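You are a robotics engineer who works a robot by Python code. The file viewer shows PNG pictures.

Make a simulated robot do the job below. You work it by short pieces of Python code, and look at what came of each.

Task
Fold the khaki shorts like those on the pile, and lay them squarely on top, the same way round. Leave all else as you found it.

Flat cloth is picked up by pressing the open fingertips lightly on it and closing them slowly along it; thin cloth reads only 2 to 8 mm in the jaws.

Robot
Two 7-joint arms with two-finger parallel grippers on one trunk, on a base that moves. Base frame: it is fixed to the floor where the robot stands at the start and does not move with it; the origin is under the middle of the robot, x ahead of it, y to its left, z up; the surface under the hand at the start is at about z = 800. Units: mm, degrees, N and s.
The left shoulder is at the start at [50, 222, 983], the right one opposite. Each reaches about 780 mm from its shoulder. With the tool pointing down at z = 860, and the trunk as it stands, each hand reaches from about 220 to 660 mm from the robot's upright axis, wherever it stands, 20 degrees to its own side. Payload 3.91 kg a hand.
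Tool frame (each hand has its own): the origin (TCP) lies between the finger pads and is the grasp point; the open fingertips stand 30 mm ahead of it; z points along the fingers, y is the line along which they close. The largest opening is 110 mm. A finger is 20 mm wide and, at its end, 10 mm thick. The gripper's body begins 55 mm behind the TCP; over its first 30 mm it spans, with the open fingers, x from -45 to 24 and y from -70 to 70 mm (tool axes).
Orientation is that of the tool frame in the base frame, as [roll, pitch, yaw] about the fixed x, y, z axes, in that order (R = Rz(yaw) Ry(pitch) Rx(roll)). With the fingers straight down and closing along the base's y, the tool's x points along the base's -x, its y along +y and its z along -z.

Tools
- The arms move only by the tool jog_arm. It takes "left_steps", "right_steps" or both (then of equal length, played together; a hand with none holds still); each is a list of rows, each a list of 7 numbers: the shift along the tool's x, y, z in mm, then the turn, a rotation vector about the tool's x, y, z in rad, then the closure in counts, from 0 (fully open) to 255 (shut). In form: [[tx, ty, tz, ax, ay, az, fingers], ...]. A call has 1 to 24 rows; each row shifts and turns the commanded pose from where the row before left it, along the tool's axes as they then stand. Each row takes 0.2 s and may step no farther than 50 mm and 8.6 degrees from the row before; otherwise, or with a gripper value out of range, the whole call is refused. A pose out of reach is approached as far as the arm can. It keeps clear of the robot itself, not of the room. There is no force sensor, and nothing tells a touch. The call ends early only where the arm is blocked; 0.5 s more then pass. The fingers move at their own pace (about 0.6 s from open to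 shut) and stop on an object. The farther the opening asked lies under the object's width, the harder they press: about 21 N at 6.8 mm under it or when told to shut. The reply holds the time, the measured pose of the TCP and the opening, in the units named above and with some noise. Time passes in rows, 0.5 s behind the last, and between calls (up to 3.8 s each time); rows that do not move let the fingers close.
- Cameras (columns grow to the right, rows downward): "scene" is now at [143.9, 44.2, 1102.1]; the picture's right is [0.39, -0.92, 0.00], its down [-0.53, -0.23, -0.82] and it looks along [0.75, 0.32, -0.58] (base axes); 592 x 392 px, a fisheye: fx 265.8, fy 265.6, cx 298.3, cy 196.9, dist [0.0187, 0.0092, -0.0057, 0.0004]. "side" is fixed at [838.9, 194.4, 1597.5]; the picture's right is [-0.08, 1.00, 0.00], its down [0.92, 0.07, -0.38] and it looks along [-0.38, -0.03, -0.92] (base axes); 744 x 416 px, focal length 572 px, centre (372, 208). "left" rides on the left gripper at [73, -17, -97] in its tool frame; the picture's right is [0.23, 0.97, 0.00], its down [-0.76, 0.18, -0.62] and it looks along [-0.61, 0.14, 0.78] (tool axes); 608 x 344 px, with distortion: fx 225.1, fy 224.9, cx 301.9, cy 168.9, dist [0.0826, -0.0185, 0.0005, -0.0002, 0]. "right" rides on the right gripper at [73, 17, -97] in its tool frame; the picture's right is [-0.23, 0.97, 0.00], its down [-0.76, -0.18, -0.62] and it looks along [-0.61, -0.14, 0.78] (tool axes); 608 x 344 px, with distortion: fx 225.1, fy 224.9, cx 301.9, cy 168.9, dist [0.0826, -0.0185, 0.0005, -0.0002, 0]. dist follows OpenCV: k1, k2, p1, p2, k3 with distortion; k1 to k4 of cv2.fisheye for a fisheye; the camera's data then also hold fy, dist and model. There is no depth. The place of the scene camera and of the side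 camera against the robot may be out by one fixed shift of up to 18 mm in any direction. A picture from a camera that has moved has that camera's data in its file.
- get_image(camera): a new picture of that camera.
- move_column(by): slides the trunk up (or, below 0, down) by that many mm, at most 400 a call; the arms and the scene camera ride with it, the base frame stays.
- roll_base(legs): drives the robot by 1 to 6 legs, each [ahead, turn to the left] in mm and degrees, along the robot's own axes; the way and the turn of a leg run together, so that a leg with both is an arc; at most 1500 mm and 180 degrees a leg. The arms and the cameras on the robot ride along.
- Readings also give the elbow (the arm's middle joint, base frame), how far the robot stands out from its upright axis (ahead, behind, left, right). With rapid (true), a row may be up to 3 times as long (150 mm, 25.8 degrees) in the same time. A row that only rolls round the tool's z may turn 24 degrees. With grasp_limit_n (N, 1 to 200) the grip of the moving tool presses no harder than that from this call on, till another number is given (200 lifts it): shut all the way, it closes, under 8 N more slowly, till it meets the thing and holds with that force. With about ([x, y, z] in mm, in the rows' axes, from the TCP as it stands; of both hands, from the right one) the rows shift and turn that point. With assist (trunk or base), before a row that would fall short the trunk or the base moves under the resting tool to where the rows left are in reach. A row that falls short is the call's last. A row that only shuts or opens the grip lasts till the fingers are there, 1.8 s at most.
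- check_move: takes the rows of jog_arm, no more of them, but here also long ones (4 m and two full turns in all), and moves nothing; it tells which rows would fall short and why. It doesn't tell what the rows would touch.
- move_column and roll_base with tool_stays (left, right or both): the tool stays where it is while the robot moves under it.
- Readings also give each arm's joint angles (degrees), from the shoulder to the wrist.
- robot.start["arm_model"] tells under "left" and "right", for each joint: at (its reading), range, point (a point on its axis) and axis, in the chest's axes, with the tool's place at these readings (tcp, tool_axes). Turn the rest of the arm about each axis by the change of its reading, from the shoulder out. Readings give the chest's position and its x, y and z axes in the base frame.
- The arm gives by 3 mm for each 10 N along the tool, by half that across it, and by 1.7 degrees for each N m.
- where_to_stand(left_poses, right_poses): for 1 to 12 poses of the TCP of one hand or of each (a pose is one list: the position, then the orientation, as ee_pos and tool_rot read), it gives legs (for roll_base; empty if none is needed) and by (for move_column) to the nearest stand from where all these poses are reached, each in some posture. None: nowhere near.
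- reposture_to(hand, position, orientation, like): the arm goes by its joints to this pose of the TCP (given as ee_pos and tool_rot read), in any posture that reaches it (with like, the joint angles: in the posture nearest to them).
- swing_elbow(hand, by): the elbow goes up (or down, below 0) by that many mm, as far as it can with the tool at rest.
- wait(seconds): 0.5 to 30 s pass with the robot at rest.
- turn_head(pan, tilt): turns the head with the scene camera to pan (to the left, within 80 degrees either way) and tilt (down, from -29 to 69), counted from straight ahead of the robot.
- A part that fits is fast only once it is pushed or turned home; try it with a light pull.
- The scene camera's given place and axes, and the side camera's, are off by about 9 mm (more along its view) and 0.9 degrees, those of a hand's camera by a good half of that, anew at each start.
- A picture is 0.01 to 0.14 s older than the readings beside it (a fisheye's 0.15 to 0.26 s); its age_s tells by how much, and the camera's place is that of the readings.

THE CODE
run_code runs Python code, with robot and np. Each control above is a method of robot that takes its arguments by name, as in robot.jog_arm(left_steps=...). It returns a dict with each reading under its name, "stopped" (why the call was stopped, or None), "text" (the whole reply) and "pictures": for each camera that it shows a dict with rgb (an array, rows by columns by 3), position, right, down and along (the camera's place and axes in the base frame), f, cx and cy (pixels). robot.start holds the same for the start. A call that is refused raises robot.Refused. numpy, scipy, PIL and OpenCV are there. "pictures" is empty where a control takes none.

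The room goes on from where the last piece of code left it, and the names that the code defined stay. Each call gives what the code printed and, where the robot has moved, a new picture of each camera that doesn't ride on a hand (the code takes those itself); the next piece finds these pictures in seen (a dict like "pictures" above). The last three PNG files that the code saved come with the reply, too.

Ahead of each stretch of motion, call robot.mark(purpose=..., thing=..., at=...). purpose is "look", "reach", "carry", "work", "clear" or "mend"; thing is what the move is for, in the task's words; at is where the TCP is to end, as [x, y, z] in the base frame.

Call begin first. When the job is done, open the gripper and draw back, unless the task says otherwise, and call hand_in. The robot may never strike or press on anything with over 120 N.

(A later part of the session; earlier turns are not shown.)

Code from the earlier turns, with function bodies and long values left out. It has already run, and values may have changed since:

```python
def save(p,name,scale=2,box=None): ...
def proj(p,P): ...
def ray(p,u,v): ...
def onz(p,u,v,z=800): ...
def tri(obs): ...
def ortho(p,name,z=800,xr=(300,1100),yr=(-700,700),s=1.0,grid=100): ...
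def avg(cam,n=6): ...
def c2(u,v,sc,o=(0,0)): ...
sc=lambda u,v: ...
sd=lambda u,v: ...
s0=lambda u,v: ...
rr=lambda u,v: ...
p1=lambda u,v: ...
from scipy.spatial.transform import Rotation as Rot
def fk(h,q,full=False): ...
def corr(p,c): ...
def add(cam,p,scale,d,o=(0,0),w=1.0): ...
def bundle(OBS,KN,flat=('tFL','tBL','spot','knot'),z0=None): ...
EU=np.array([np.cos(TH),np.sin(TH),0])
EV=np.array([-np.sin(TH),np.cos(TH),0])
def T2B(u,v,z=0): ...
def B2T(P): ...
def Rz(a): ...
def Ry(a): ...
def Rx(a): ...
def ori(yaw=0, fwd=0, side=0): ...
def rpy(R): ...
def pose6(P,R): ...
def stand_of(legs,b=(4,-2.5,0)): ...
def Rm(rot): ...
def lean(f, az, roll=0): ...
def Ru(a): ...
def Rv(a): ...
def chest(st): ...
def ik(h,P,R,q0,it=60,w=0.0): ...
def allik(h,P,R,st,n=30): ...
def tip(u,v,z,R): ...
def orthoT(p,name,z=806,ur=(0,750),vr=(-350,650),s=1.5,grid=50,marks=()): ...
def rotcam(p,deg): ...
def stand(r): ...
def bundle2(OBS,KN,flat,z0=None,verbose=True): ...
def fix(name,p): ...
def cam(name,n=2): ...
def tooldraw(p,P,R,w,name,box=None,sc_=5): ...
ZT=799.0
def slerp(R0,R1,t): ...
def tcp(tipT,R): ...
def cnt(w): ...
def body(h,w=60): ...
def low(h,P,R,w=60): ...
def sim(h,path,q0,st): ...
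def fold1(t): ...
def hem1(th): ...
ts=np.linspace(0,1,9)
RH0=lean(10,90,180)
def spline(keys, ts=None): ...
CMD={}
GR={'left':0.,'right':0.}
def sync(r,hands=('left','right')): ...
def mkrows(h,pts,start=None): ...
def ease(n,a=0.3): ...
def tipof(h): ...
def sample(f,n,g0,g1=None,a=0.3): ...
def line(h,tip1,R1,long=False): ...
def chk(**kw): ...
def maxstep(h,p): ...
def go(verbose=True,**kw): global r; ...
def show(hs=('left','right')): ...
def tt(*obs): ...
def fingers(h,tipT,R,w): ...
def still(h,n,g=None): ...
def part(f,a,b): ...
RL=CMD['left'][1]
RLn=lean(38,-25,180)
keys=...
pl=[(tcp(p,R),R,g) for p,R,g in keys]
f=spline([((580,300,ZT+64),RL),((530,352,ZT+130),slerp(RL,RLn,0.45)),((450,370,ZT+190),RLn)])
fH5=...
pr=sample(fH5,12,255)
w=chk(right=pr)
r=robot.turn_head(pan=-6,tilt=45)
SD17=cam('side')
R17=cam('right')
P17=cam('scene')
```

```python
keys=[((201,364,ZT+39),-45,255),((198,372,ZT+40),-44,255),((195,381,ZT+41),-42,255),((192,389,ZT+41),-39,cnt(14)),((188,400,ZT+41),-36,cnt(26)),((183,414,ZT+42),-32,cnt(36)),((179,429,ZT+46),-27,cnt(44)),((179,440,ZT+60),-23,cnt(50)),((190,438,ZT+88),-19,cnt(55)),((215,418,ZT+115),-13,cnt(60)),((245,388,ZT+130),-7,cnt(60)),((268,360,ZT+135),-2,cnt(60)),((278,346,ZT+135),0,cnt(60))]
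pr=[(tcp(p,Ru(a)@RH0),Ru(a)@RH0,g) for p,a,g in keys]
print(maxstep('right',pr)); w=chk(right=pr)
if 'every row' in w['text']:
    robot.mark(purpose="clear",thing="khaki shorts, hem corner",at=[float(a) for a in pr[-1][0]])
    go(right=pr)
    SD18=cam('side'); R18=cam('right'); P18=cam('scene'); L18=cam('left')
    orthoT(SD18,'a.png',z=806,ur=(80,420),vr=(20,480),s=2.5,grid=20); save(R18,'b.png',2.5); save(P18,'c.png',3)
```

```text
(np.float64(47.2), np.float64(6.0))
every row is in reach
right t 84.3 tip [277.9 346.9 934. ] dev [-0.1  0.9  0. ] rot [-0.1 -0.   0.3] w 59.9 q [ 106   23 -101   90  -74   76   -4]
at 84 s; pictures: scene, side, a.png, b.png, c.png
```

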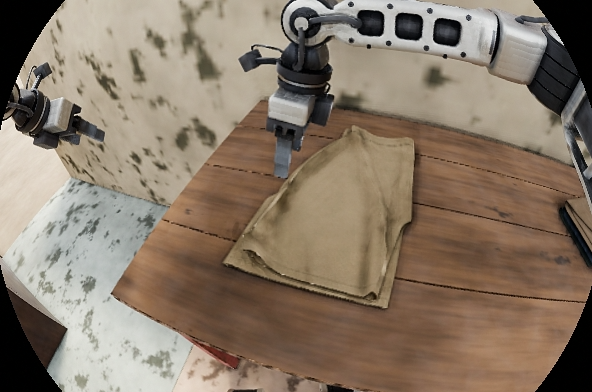

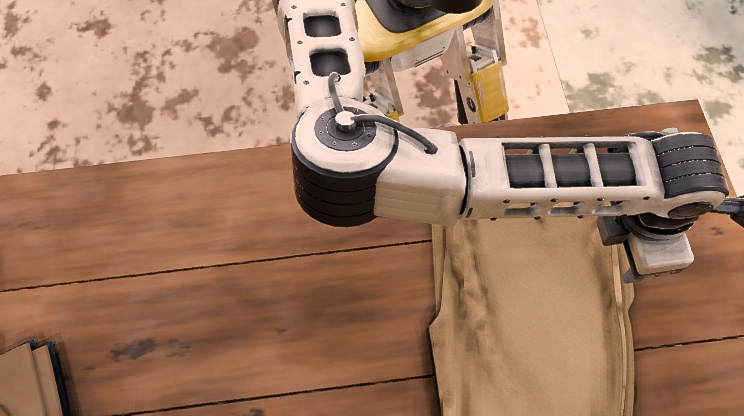

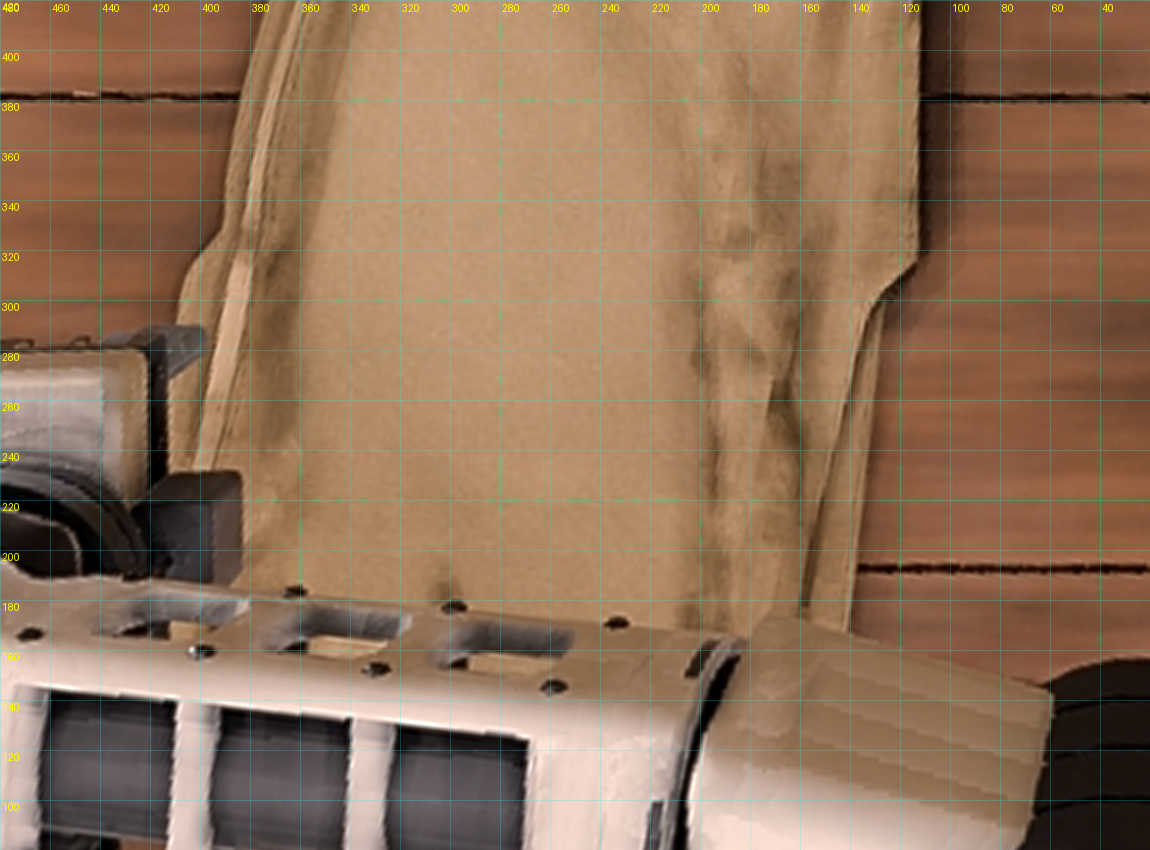

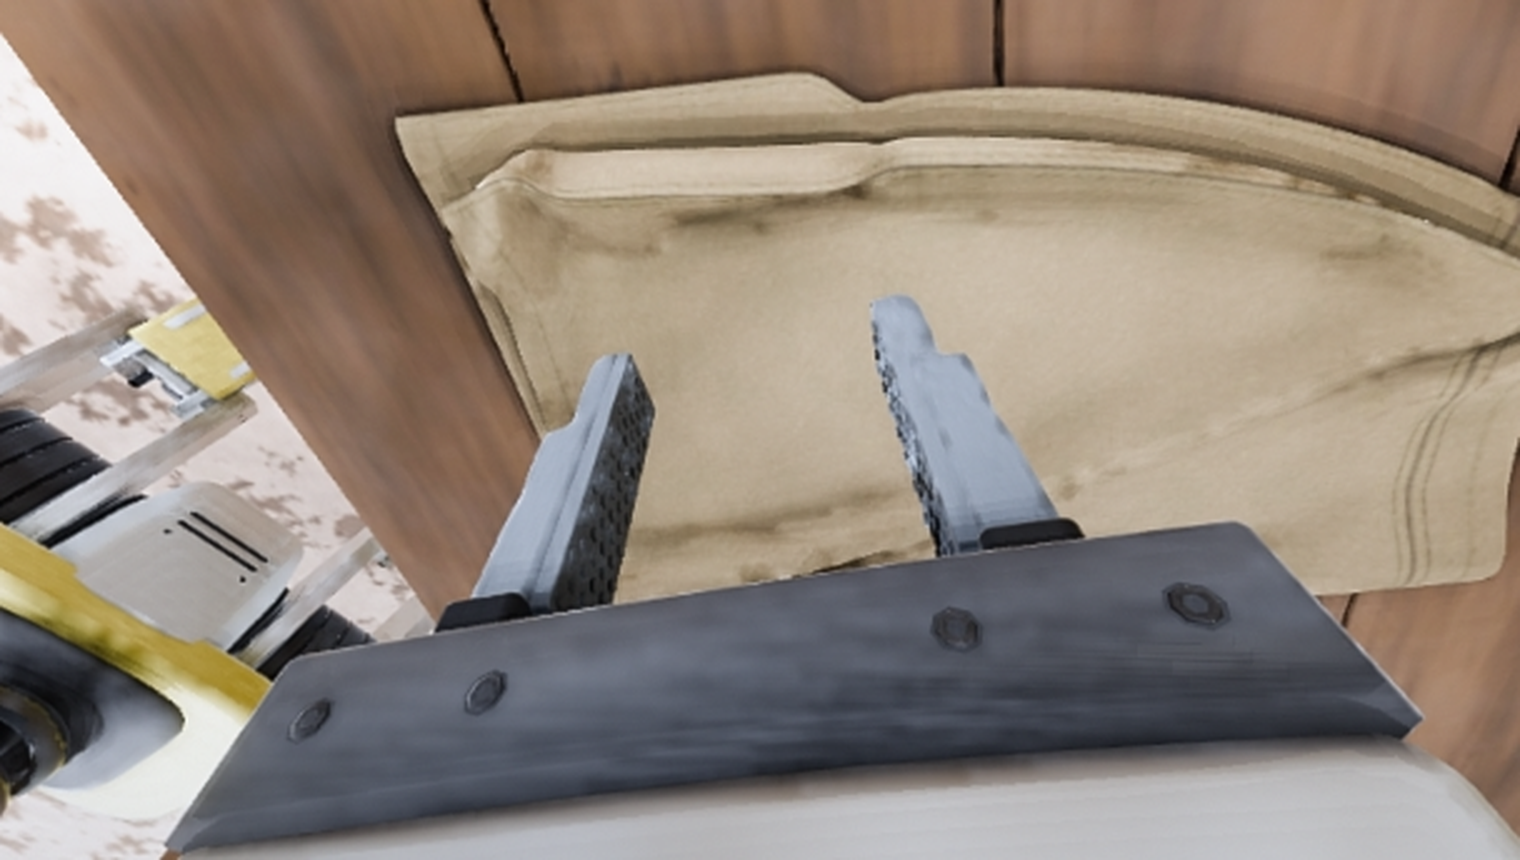

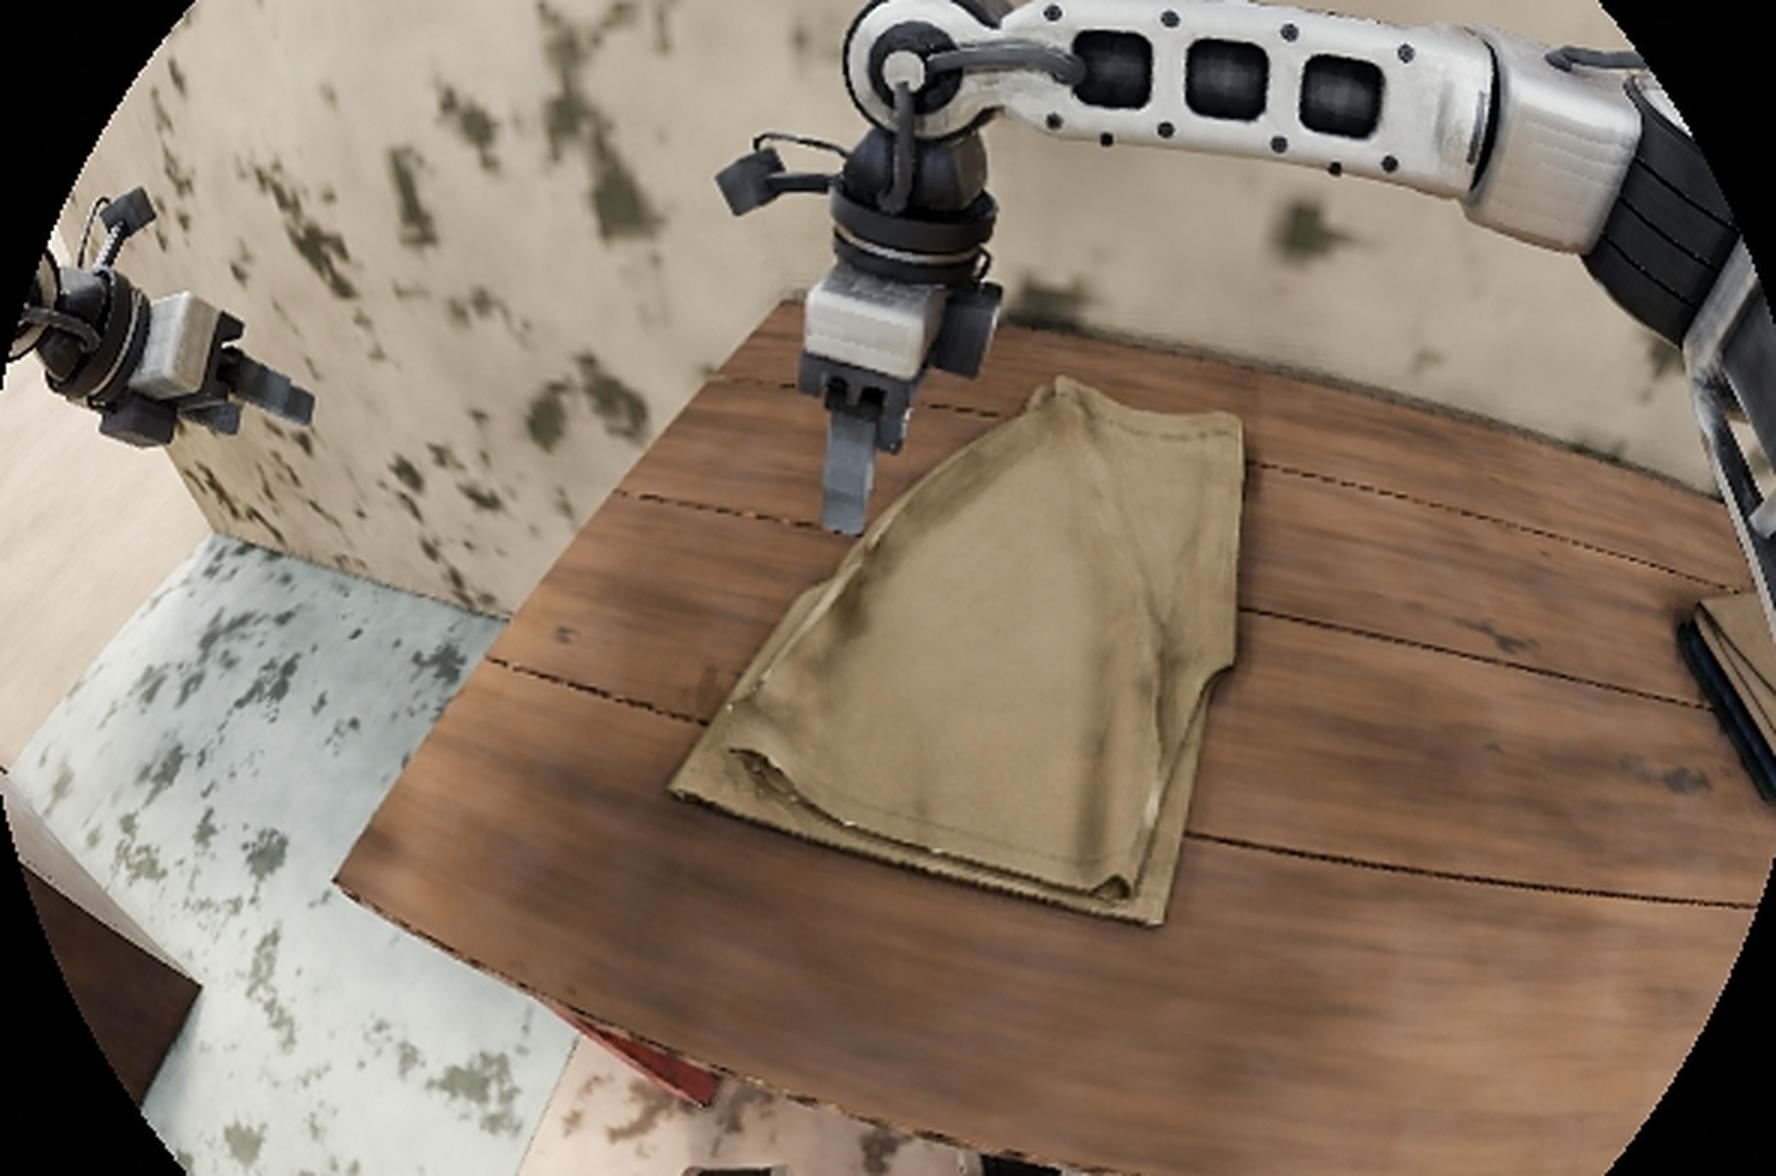

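```python
robot.mark(purpose="reach",thing="khaki shorts, waistband",at=[float(a) for a in T2B(570,125,860)])
r=robot.roll_base(legs=[[0,-23],[45,0]])
print(r['stopped'])
r=robot.wait(seconds=0.5); print(stand(r)); sync(r); show()
SD19=cam('side'); R19=cam('right'); P19=cam('scene'); L19=cam('left')
orthoT(L19,'a.png',z=812,ur=(330,680),vr=(20,440),s=3,grid=20); save(L19,'b.png',2.5); save(P19,'c.png',3)
```

```text
None
(np.float64(-134.46762024754963), np.float64(199.69626076532936), -0.8000000000000007, np.float64(1092.7))
left t 87.1 tip [421.  542.1 987.7] dev [0. 0. 0.] rot [0. 0. 0.] w 62.3 q [ 126   69 -121  102  -94   55   27]
right t 87.1 tip [343.6 156.6 934.2] dev [0. 0. 0.] rot [0. 0. 0.] w 59.9 q [ 106   23 -101   90  -75   76   -4]
at 87 s; pictures: scene, side, a.png, b.png, c.png
```

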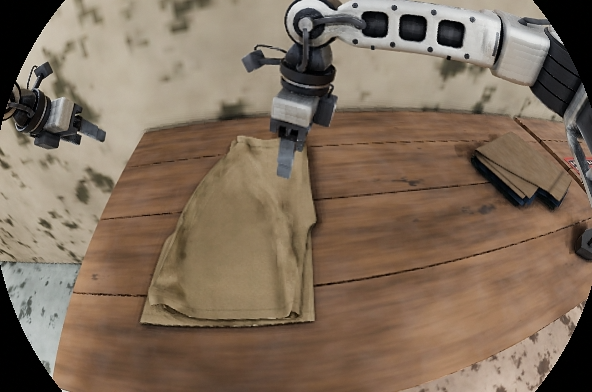

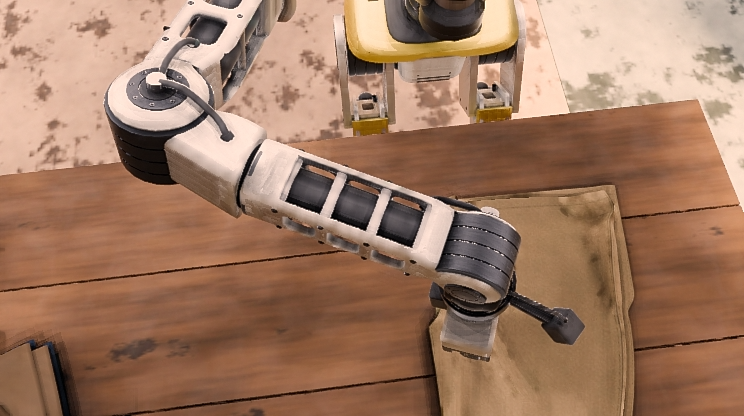

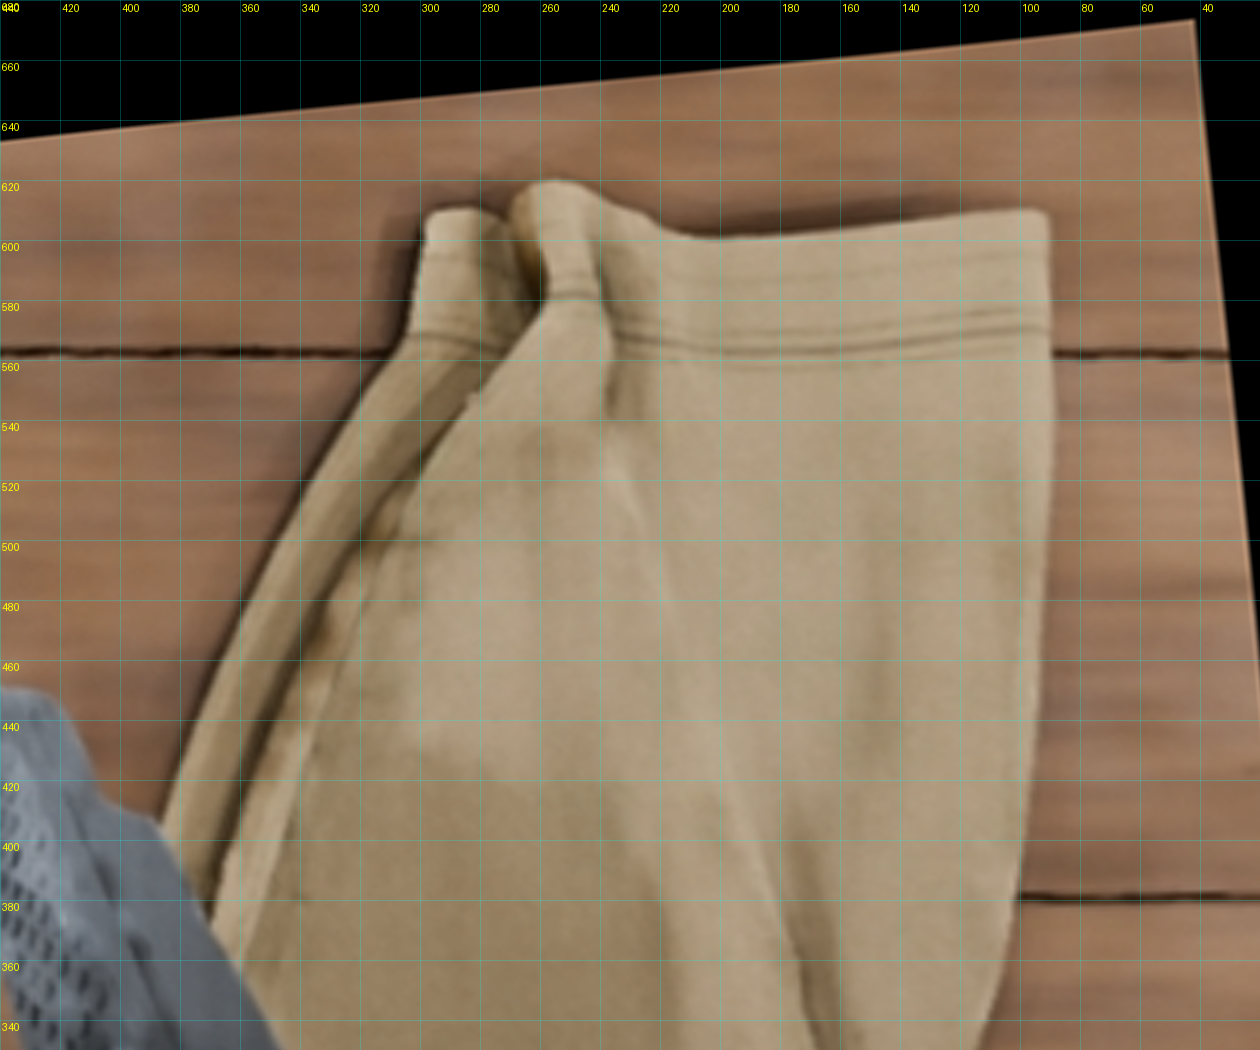

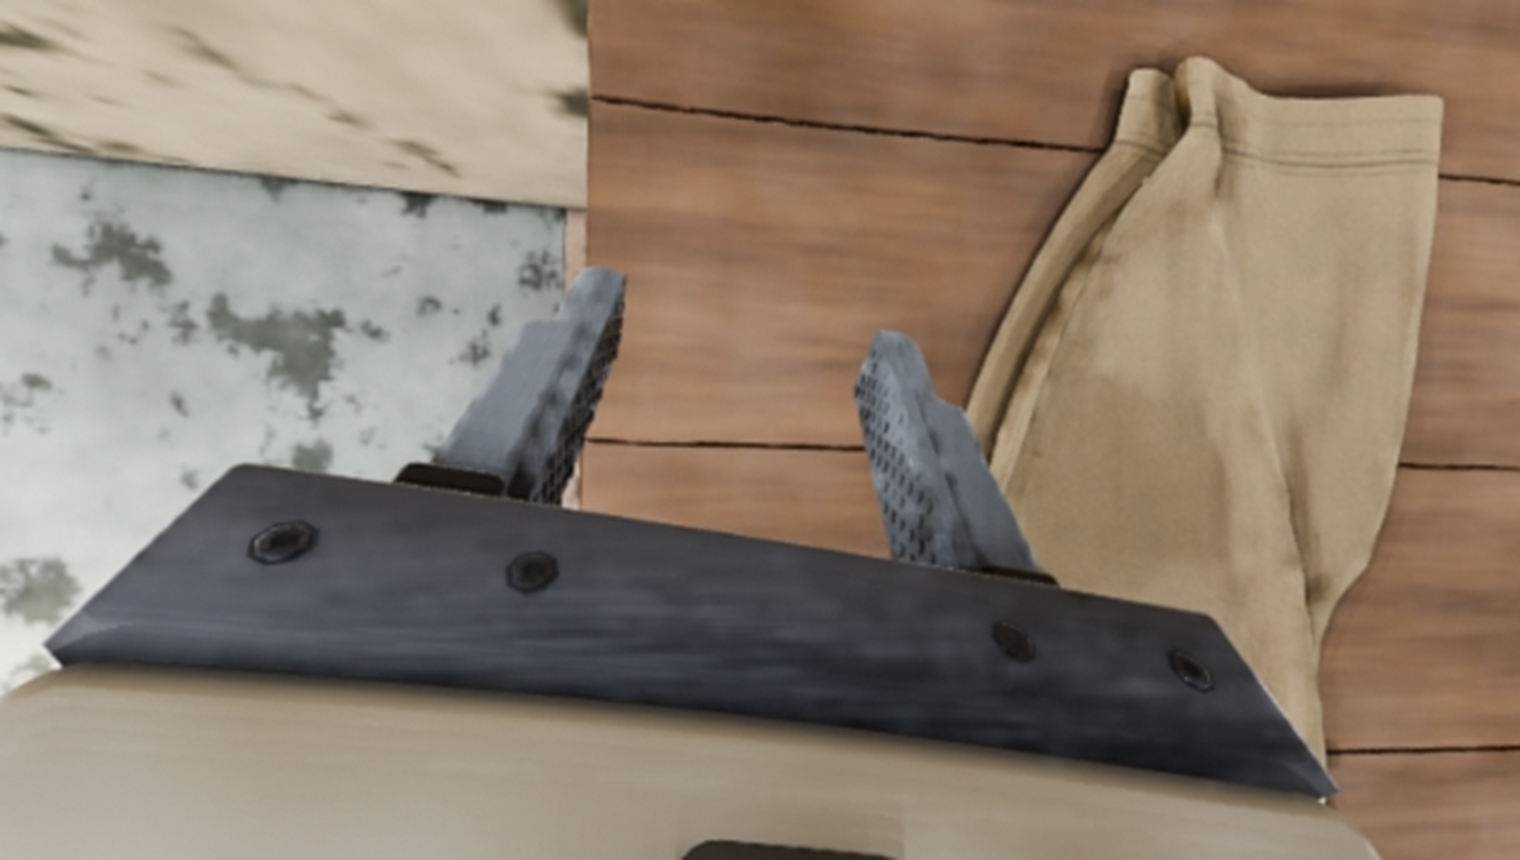

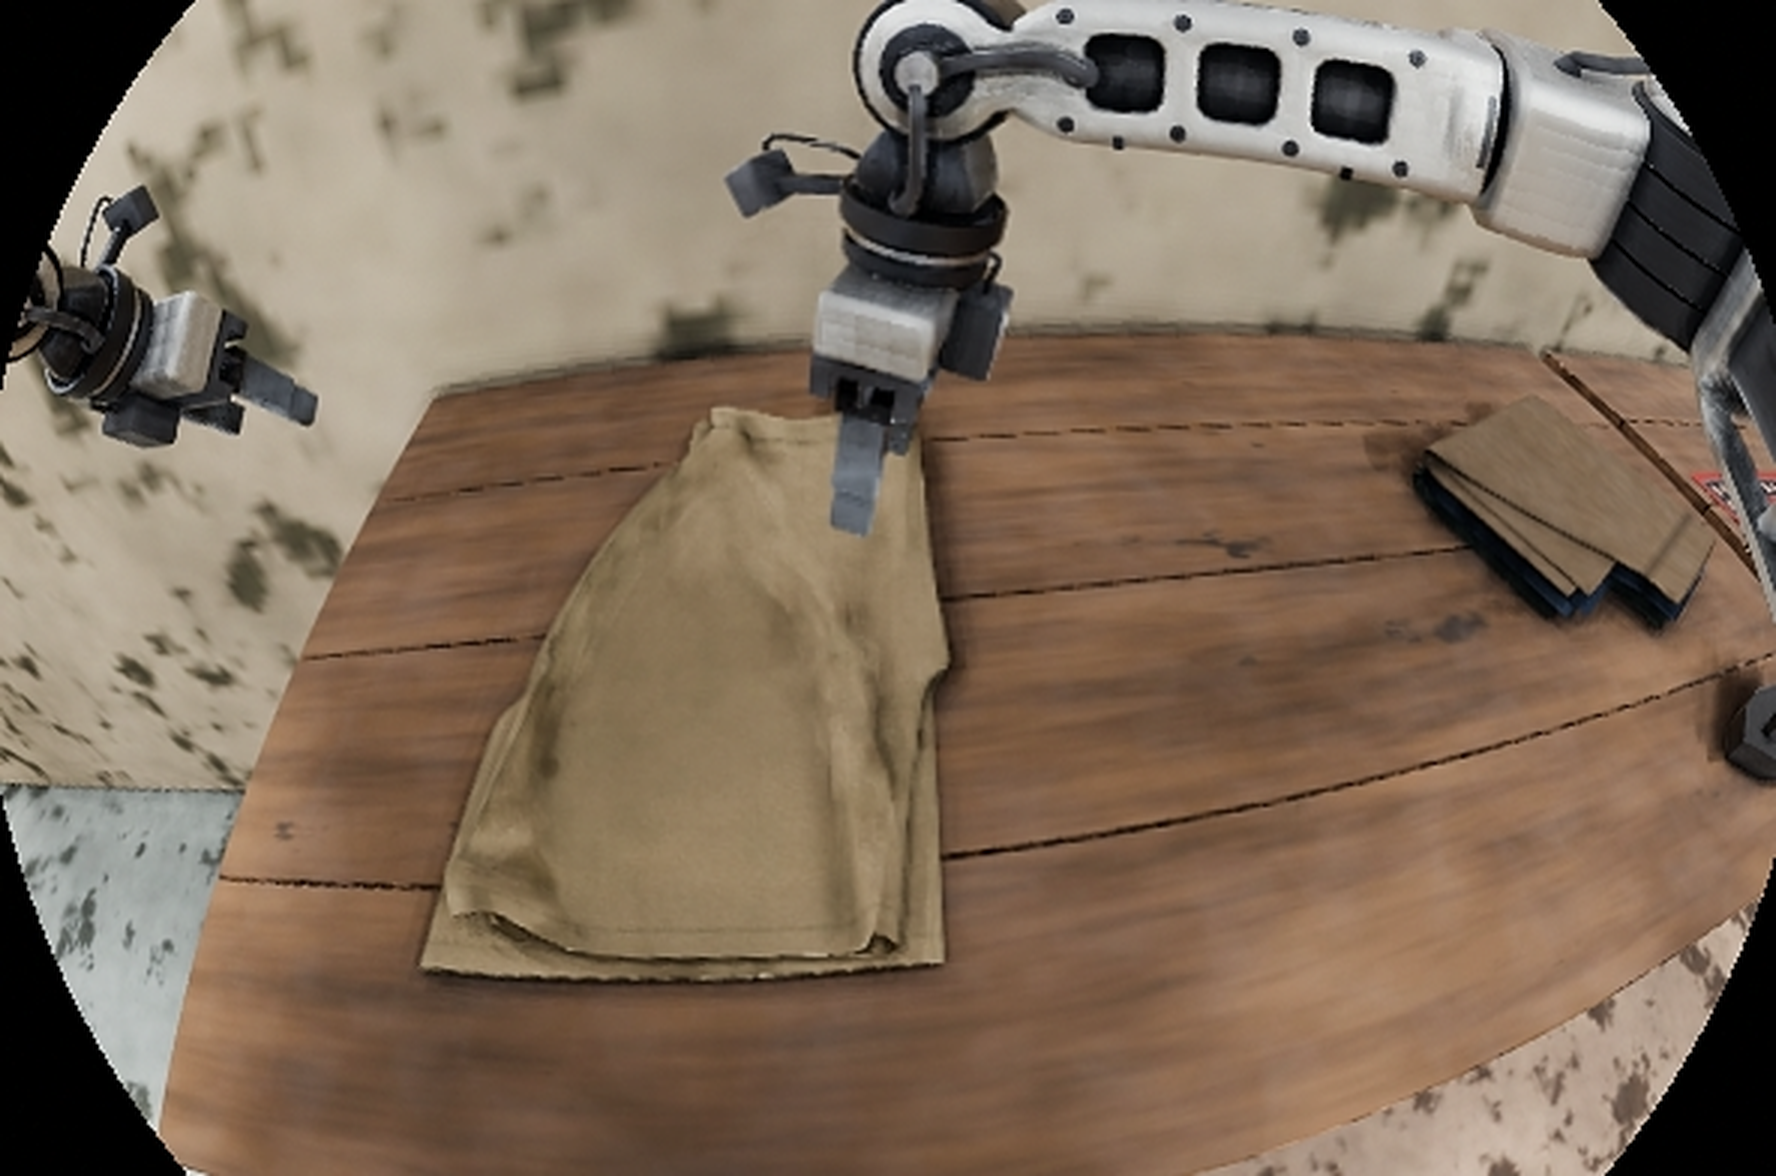

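```python
from scipy.spatial import ConvexHull
from scipy.optimize import minimize
def hullpts(h,P,R,w):
    hw=max(66,w/2+17); sg=1 if h=='right' else -1
    b=[(x,y,z) for x in(-26,26) for y in(-hw,hw) for z in(-55,-115)]
    cam_=[(73+a,17*sg+b_,-97+c_) for a in(-18,30) for b_ in(-24,24) for c_ in(-30,12)]
    wr=[(48*np.cos(a),48*np.sin(a),z) for a in np.arange(8)*np.pi/4 for z in(-115,-235)]
    box=[(x,y,z) for x in(-47,0) for y in(-22,22) for z in(-55,-100)]
    return [P+np.array(a,float)@R.T for a in(b,cam_,wr,box)]
def cdist(A,B):
    from scipy.optimize import nnls
    M=np.r_[np.c_[A.T,-B.T],1e4*np.r_[np.ones(len(A)),np.zeros(len(B))][None],1e4*np.r_[np.zeros(len(A)),np.ones(len(B))][None]]
    x,_=nnls(M,np.r_[0,0,0,1e4,1e4],maxiter=1000); return np.linalg.norm(M[:3]@x)
def gap(l,rr_):
    o=l[0]
    return round(min(cdist(A-o,B-o) for A in hullpts('left',l[0],l[1],110*(1-l[2]/255)) for B in hullpts('right',rr_[0],rr_[1],110*(1-rr_[2]/255))),0)
for az in(15,20,25,30):
    RA=lean(36,-az,180); RB=lean(36,az,180)
    print(az,[gap((tcp((585,195+d/2,812),RA),RA,255),(tcp((585,195-d/2,812),RB),RB,255)) for d in(80,100,120,150)])
RA=lean(37,-20,180); RB=lean(37,20,180)
fl=line('left',(572,280,ZT+70),RA); fr=line('right',(572,112,ZT+70),RB)
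pl=sample(fl,14,GR['left'],cnt(66)); pr=sample(fr,14,GR['right'],cnt(56))
print(maxstep('left',pl),maxstep('right',pr),[gap(a,b) for a,b in zip(pl,pr)])
w=chk(left=pl+[(tcp((592,266,808),RA),RA,cnt(66)),(tcp((582,240,808),RA),RA,255)],right=pr+[(tcp((590,112,808),RB),RB,cnt(56)),(tcp((582,135,808),RB),RB,255)])
if 'every row' in w['text']:
    robot.mark(purpose="reach",thing="khaki shorts, waistband ends",at=[float(a) for a in pl[-1][0]])
    go(left=pl,right=pr)
    L20=cam('left'); R20=cam('right'); save(L20,'a.png',2.5); save(R20,'b.png',2.5)
```

```text
15 [np.float64(0.0), np.float64(0.0), np.float64(7.0), np.float64(37.0)]
20 [np.float64(0.0), np.float64(0.0), np.float64(16.0), np.float64(46.0)]
25 [np.float64(0.0), np.float64(5.0), np.float64(25.0), np.float64(55.0)]
30 [np.float64(0.0), np.float64(15.0), np.float64(35.0), np.float64(65.0)]
(np.float64(30.9), np.float64(1.1)) (np.float64(22.0), np.float64(5.1)) [np.float64(244.0), np.float64(238.0), np.float64(229.0), np.float64(217.0), np.float64(205.0), np.float64(194.0), np.float64(183.0), np.float64(161.0), np.float64(138.0), np.float64(114.0), np.float64(95.0), np.float64(80.0), np.float64(70.0), np.float64(65.0)]
every row is in reach
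left t 90.5 tip [570.5 277.7 868.2] dev [-1.5 -2.3 -0.8] rot [0.3 0.1 0.1] w 65.2 q [  95   16 -113   55  -90   41   27]
right t 90.5 tip [571.  112.3 868.9] dev [-1.   0.3 -0.1] rot [0.1 0.1 0.1] w 57.3 q [  91   14 -104   52  -94   45   22]
at 91 s; pictures: scene, side, a.png, b.png
```

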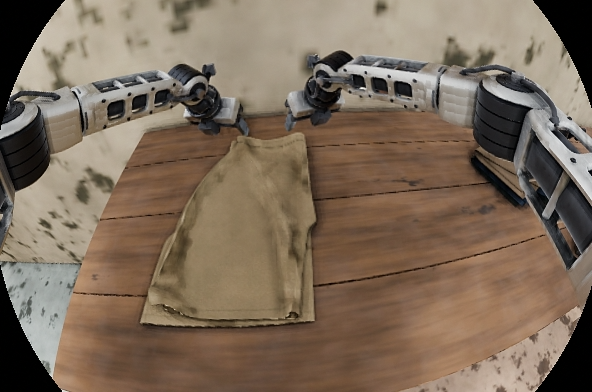

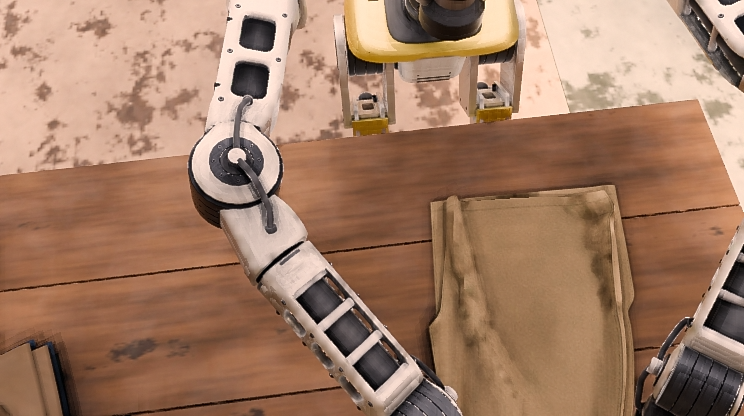

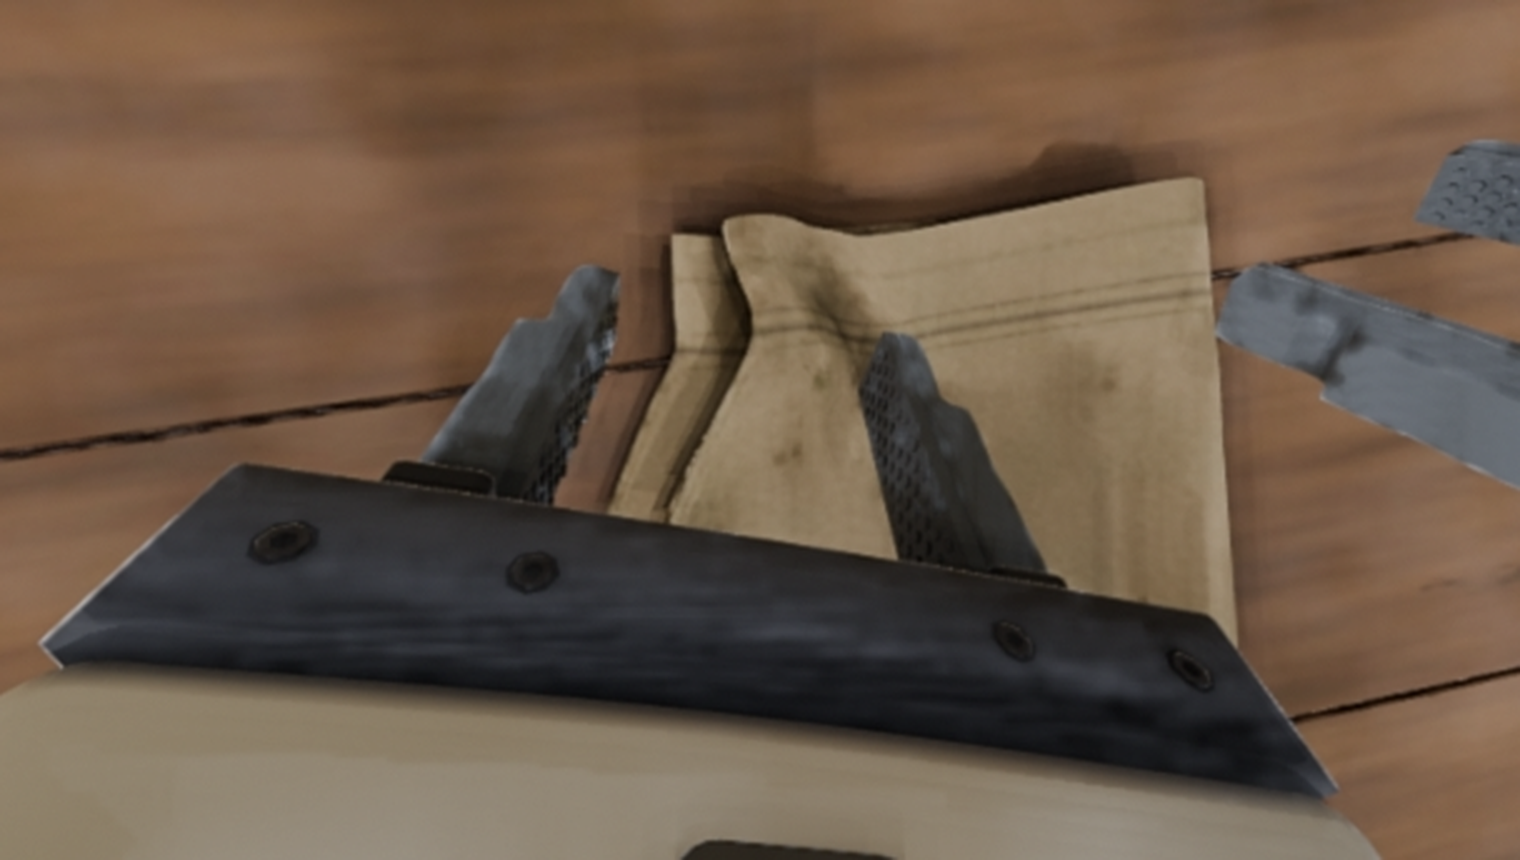

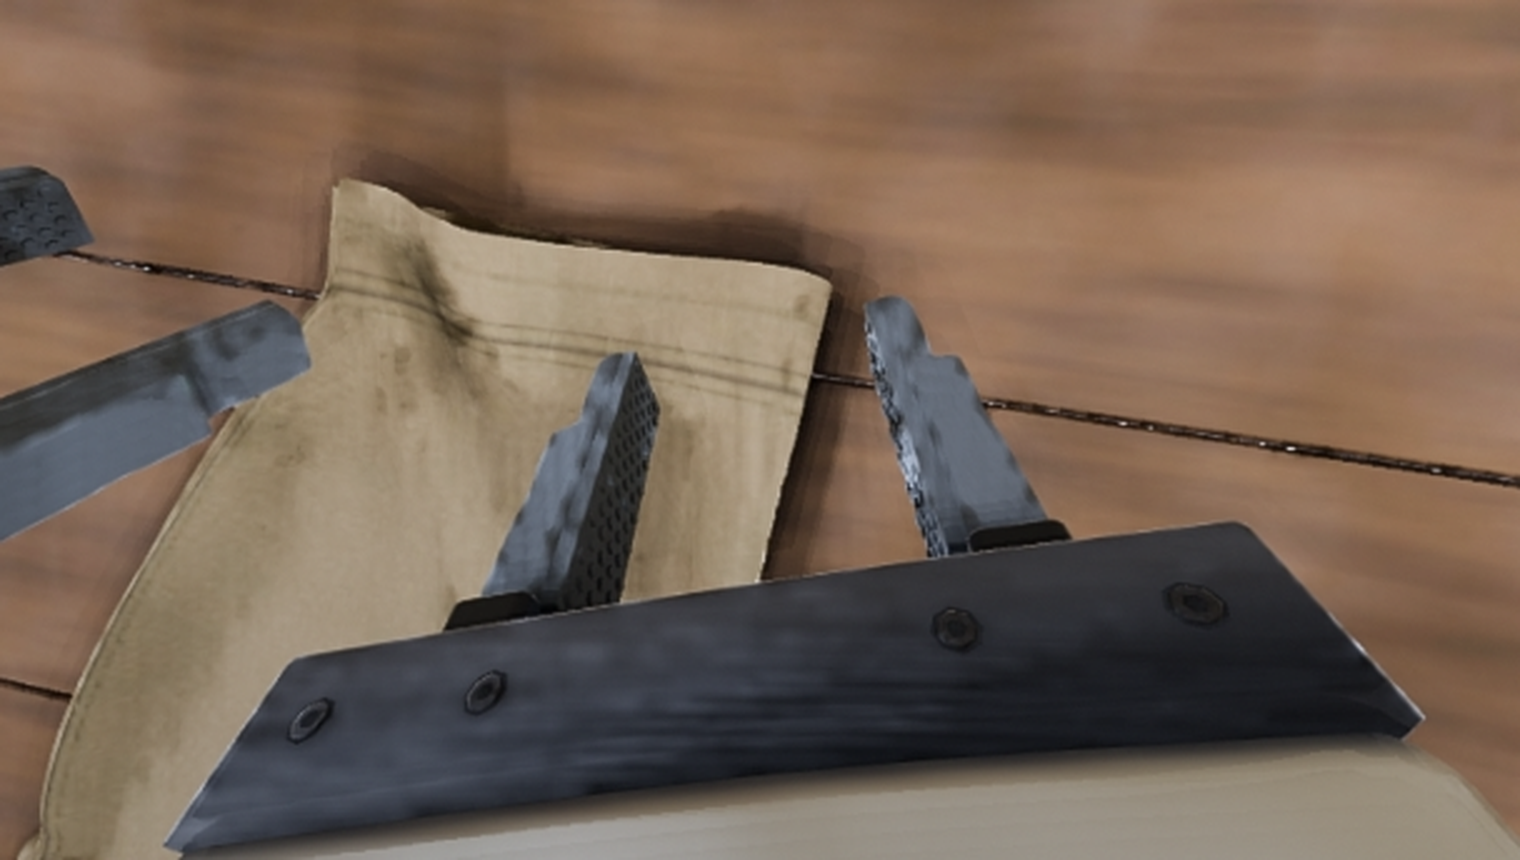

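```python
print('lower corner',tt((L20,672,234,2.5),(L19,1130,72,2.5)))
print('upper corner',tt((L20,724,221,2.5),(R20,337,181,2.5)))
print('band seam L',tt((L20,750,334,2.5),(R20,326,282,2.5)))
print('fold corner',tt((L20,1201,179,2.5),(R20,829,283,2.5)))
print('fold seam',tt((L20,1211,292,2.5),(R20,806,397,2.5)))
print('mid',tt((L20,868,236,2.5),(R20,465,229,2.5)))
RA=lean(37,-30,180); RB=lean(37,30,180)
orthoT(L20,'a.png',z=808,ur=(500,650),vr=(140,360),s=5,grid=20,marks=fingers('left',(590,268,808),RA,70))
orthoT(R20,'b.png',z=808,ur=(500,650),vr=(30,250),s=5,grid=20,marks=fingers('right',(585,110,808),RB,58))
```

```text
lower corner (array([615.7, 290.2, 801.5]), array([0.9, 0.9]))
upper corner (array([611.9, 274. , 826.4]), array([0.1, 0.1]))
band seam L (array([575.5, 271.8, 829.5]), array([1., 1.]))
fold corner (array([604.6,  97.9, 816.9]), array([1., 1.]))
fold seam (array([564.1,  99.1, 818.5]), array([0.4, 0.4]))
mid (array([601.9, 226.4, 825.3]), array([0.7, 0.7]))
at 91 s; pictures: a.png, b.png
```

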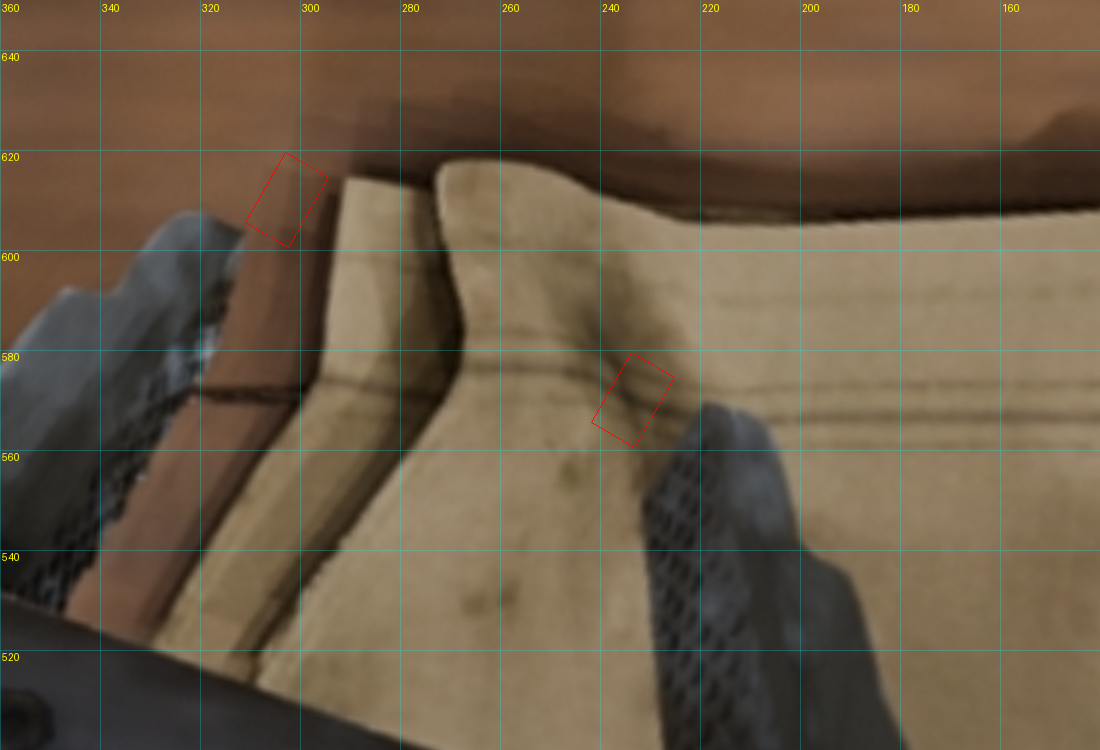

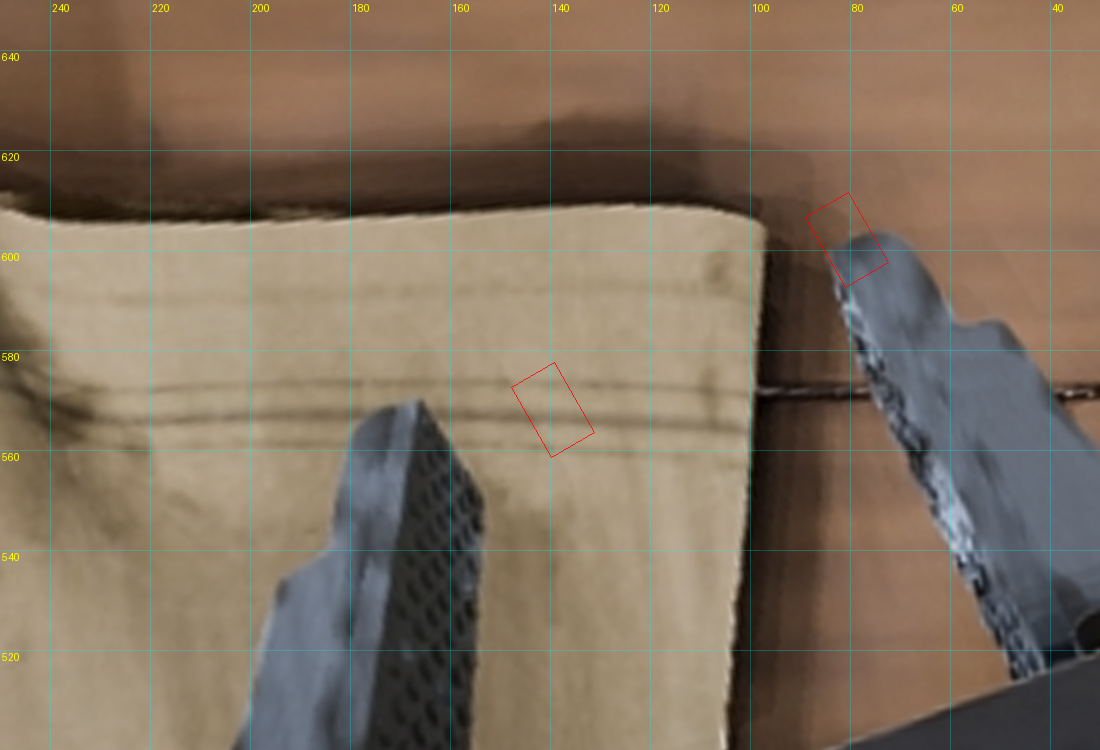

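```python
def Rd(az,a): d=np.cos(np.radians(az))*EU+np.sin(np.radians(az))*EV; return Rot.from_rotvec(np.radians(a)*d).as_matrix()
RA=Rd(-30,-3.5)@lean(38,-30,180); RB=Rd(30,3.5)@lean(38,30,180)
fl=spline([(tipof('left'),CMD['left'][1]),((595,270,ZT+42),RA),((597.5,269,804.5),RA)],[0,.55,1])
fr=spline([(tipof('right'),CMD['right'][1]),((592,116,ZT+42),RB),((594,117,804.5),RB)],[0,.55,1])
pl=sample(fl,10,GR['left'],cnt(66)); pr=sample(fr,10,GR['right'],cnt(56))
pl=[(a,b,cnt(66)) for a,b,g in pl]; pr=[(a,b,cnt(56)) for a,b,g in pr]
el=(tcp((583,244,804.5),RA),RA,255); er=(tcp((582,137,804.5),RB),RB,255)
print(maxstep('left',pl),maxstep('right',pr),[gap(a,b) for a,b in zip(pl,pr)],gap(el,er),low('left',*el[:2])-ZT,low('right',*er[:2])-ZT)
w=chk(left=pl+[el],right=pr+[er])
if 'every row' in w['text']:
    robot.mark(purpose="reach",thing="khaki shorts, waistband ends",at=[float(a) for a in pl[-1][0]])
    go(left=pl,right=pr)
    L21=cam('left'); R21=cam('right'); save(L21,'a.png',4,(150,30,520,230)); save(R21,'b.png',4,(100,30,470,230))
```

```text
(np.float64(10.7), np.float64(2.7)) (np.float64(10.6), np.float64(2.7)) [np.float64(66.0), np.float64(69.0), np.float64(73.0), np.float64(77.0), np.float64(80.0), np.float64(81.0), np.float64(81.0), np.float64(80.0), np.float64(79.0), np.float64(79.0)] 34.0 42.130795579397954 42.130795579397954
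every row is in reach
left t 93.0 tip [598.3 267.  808.8] dev [ 0.8 -2.   4.3] rot [-0.2 -0.3  0.1] w 65.2 q [ 80   3 -96  20 -72  42 -18]
right t 93.0 tip [595.7 118.8 809.2] dev [1.7 1.8 4.7] rot [ 0.2 -0.  -0.2] w 57.1 q [ 79   0 -89  16 -76  44 -23]
at 93 s; pictures: scene, side, a.png, b.png
```

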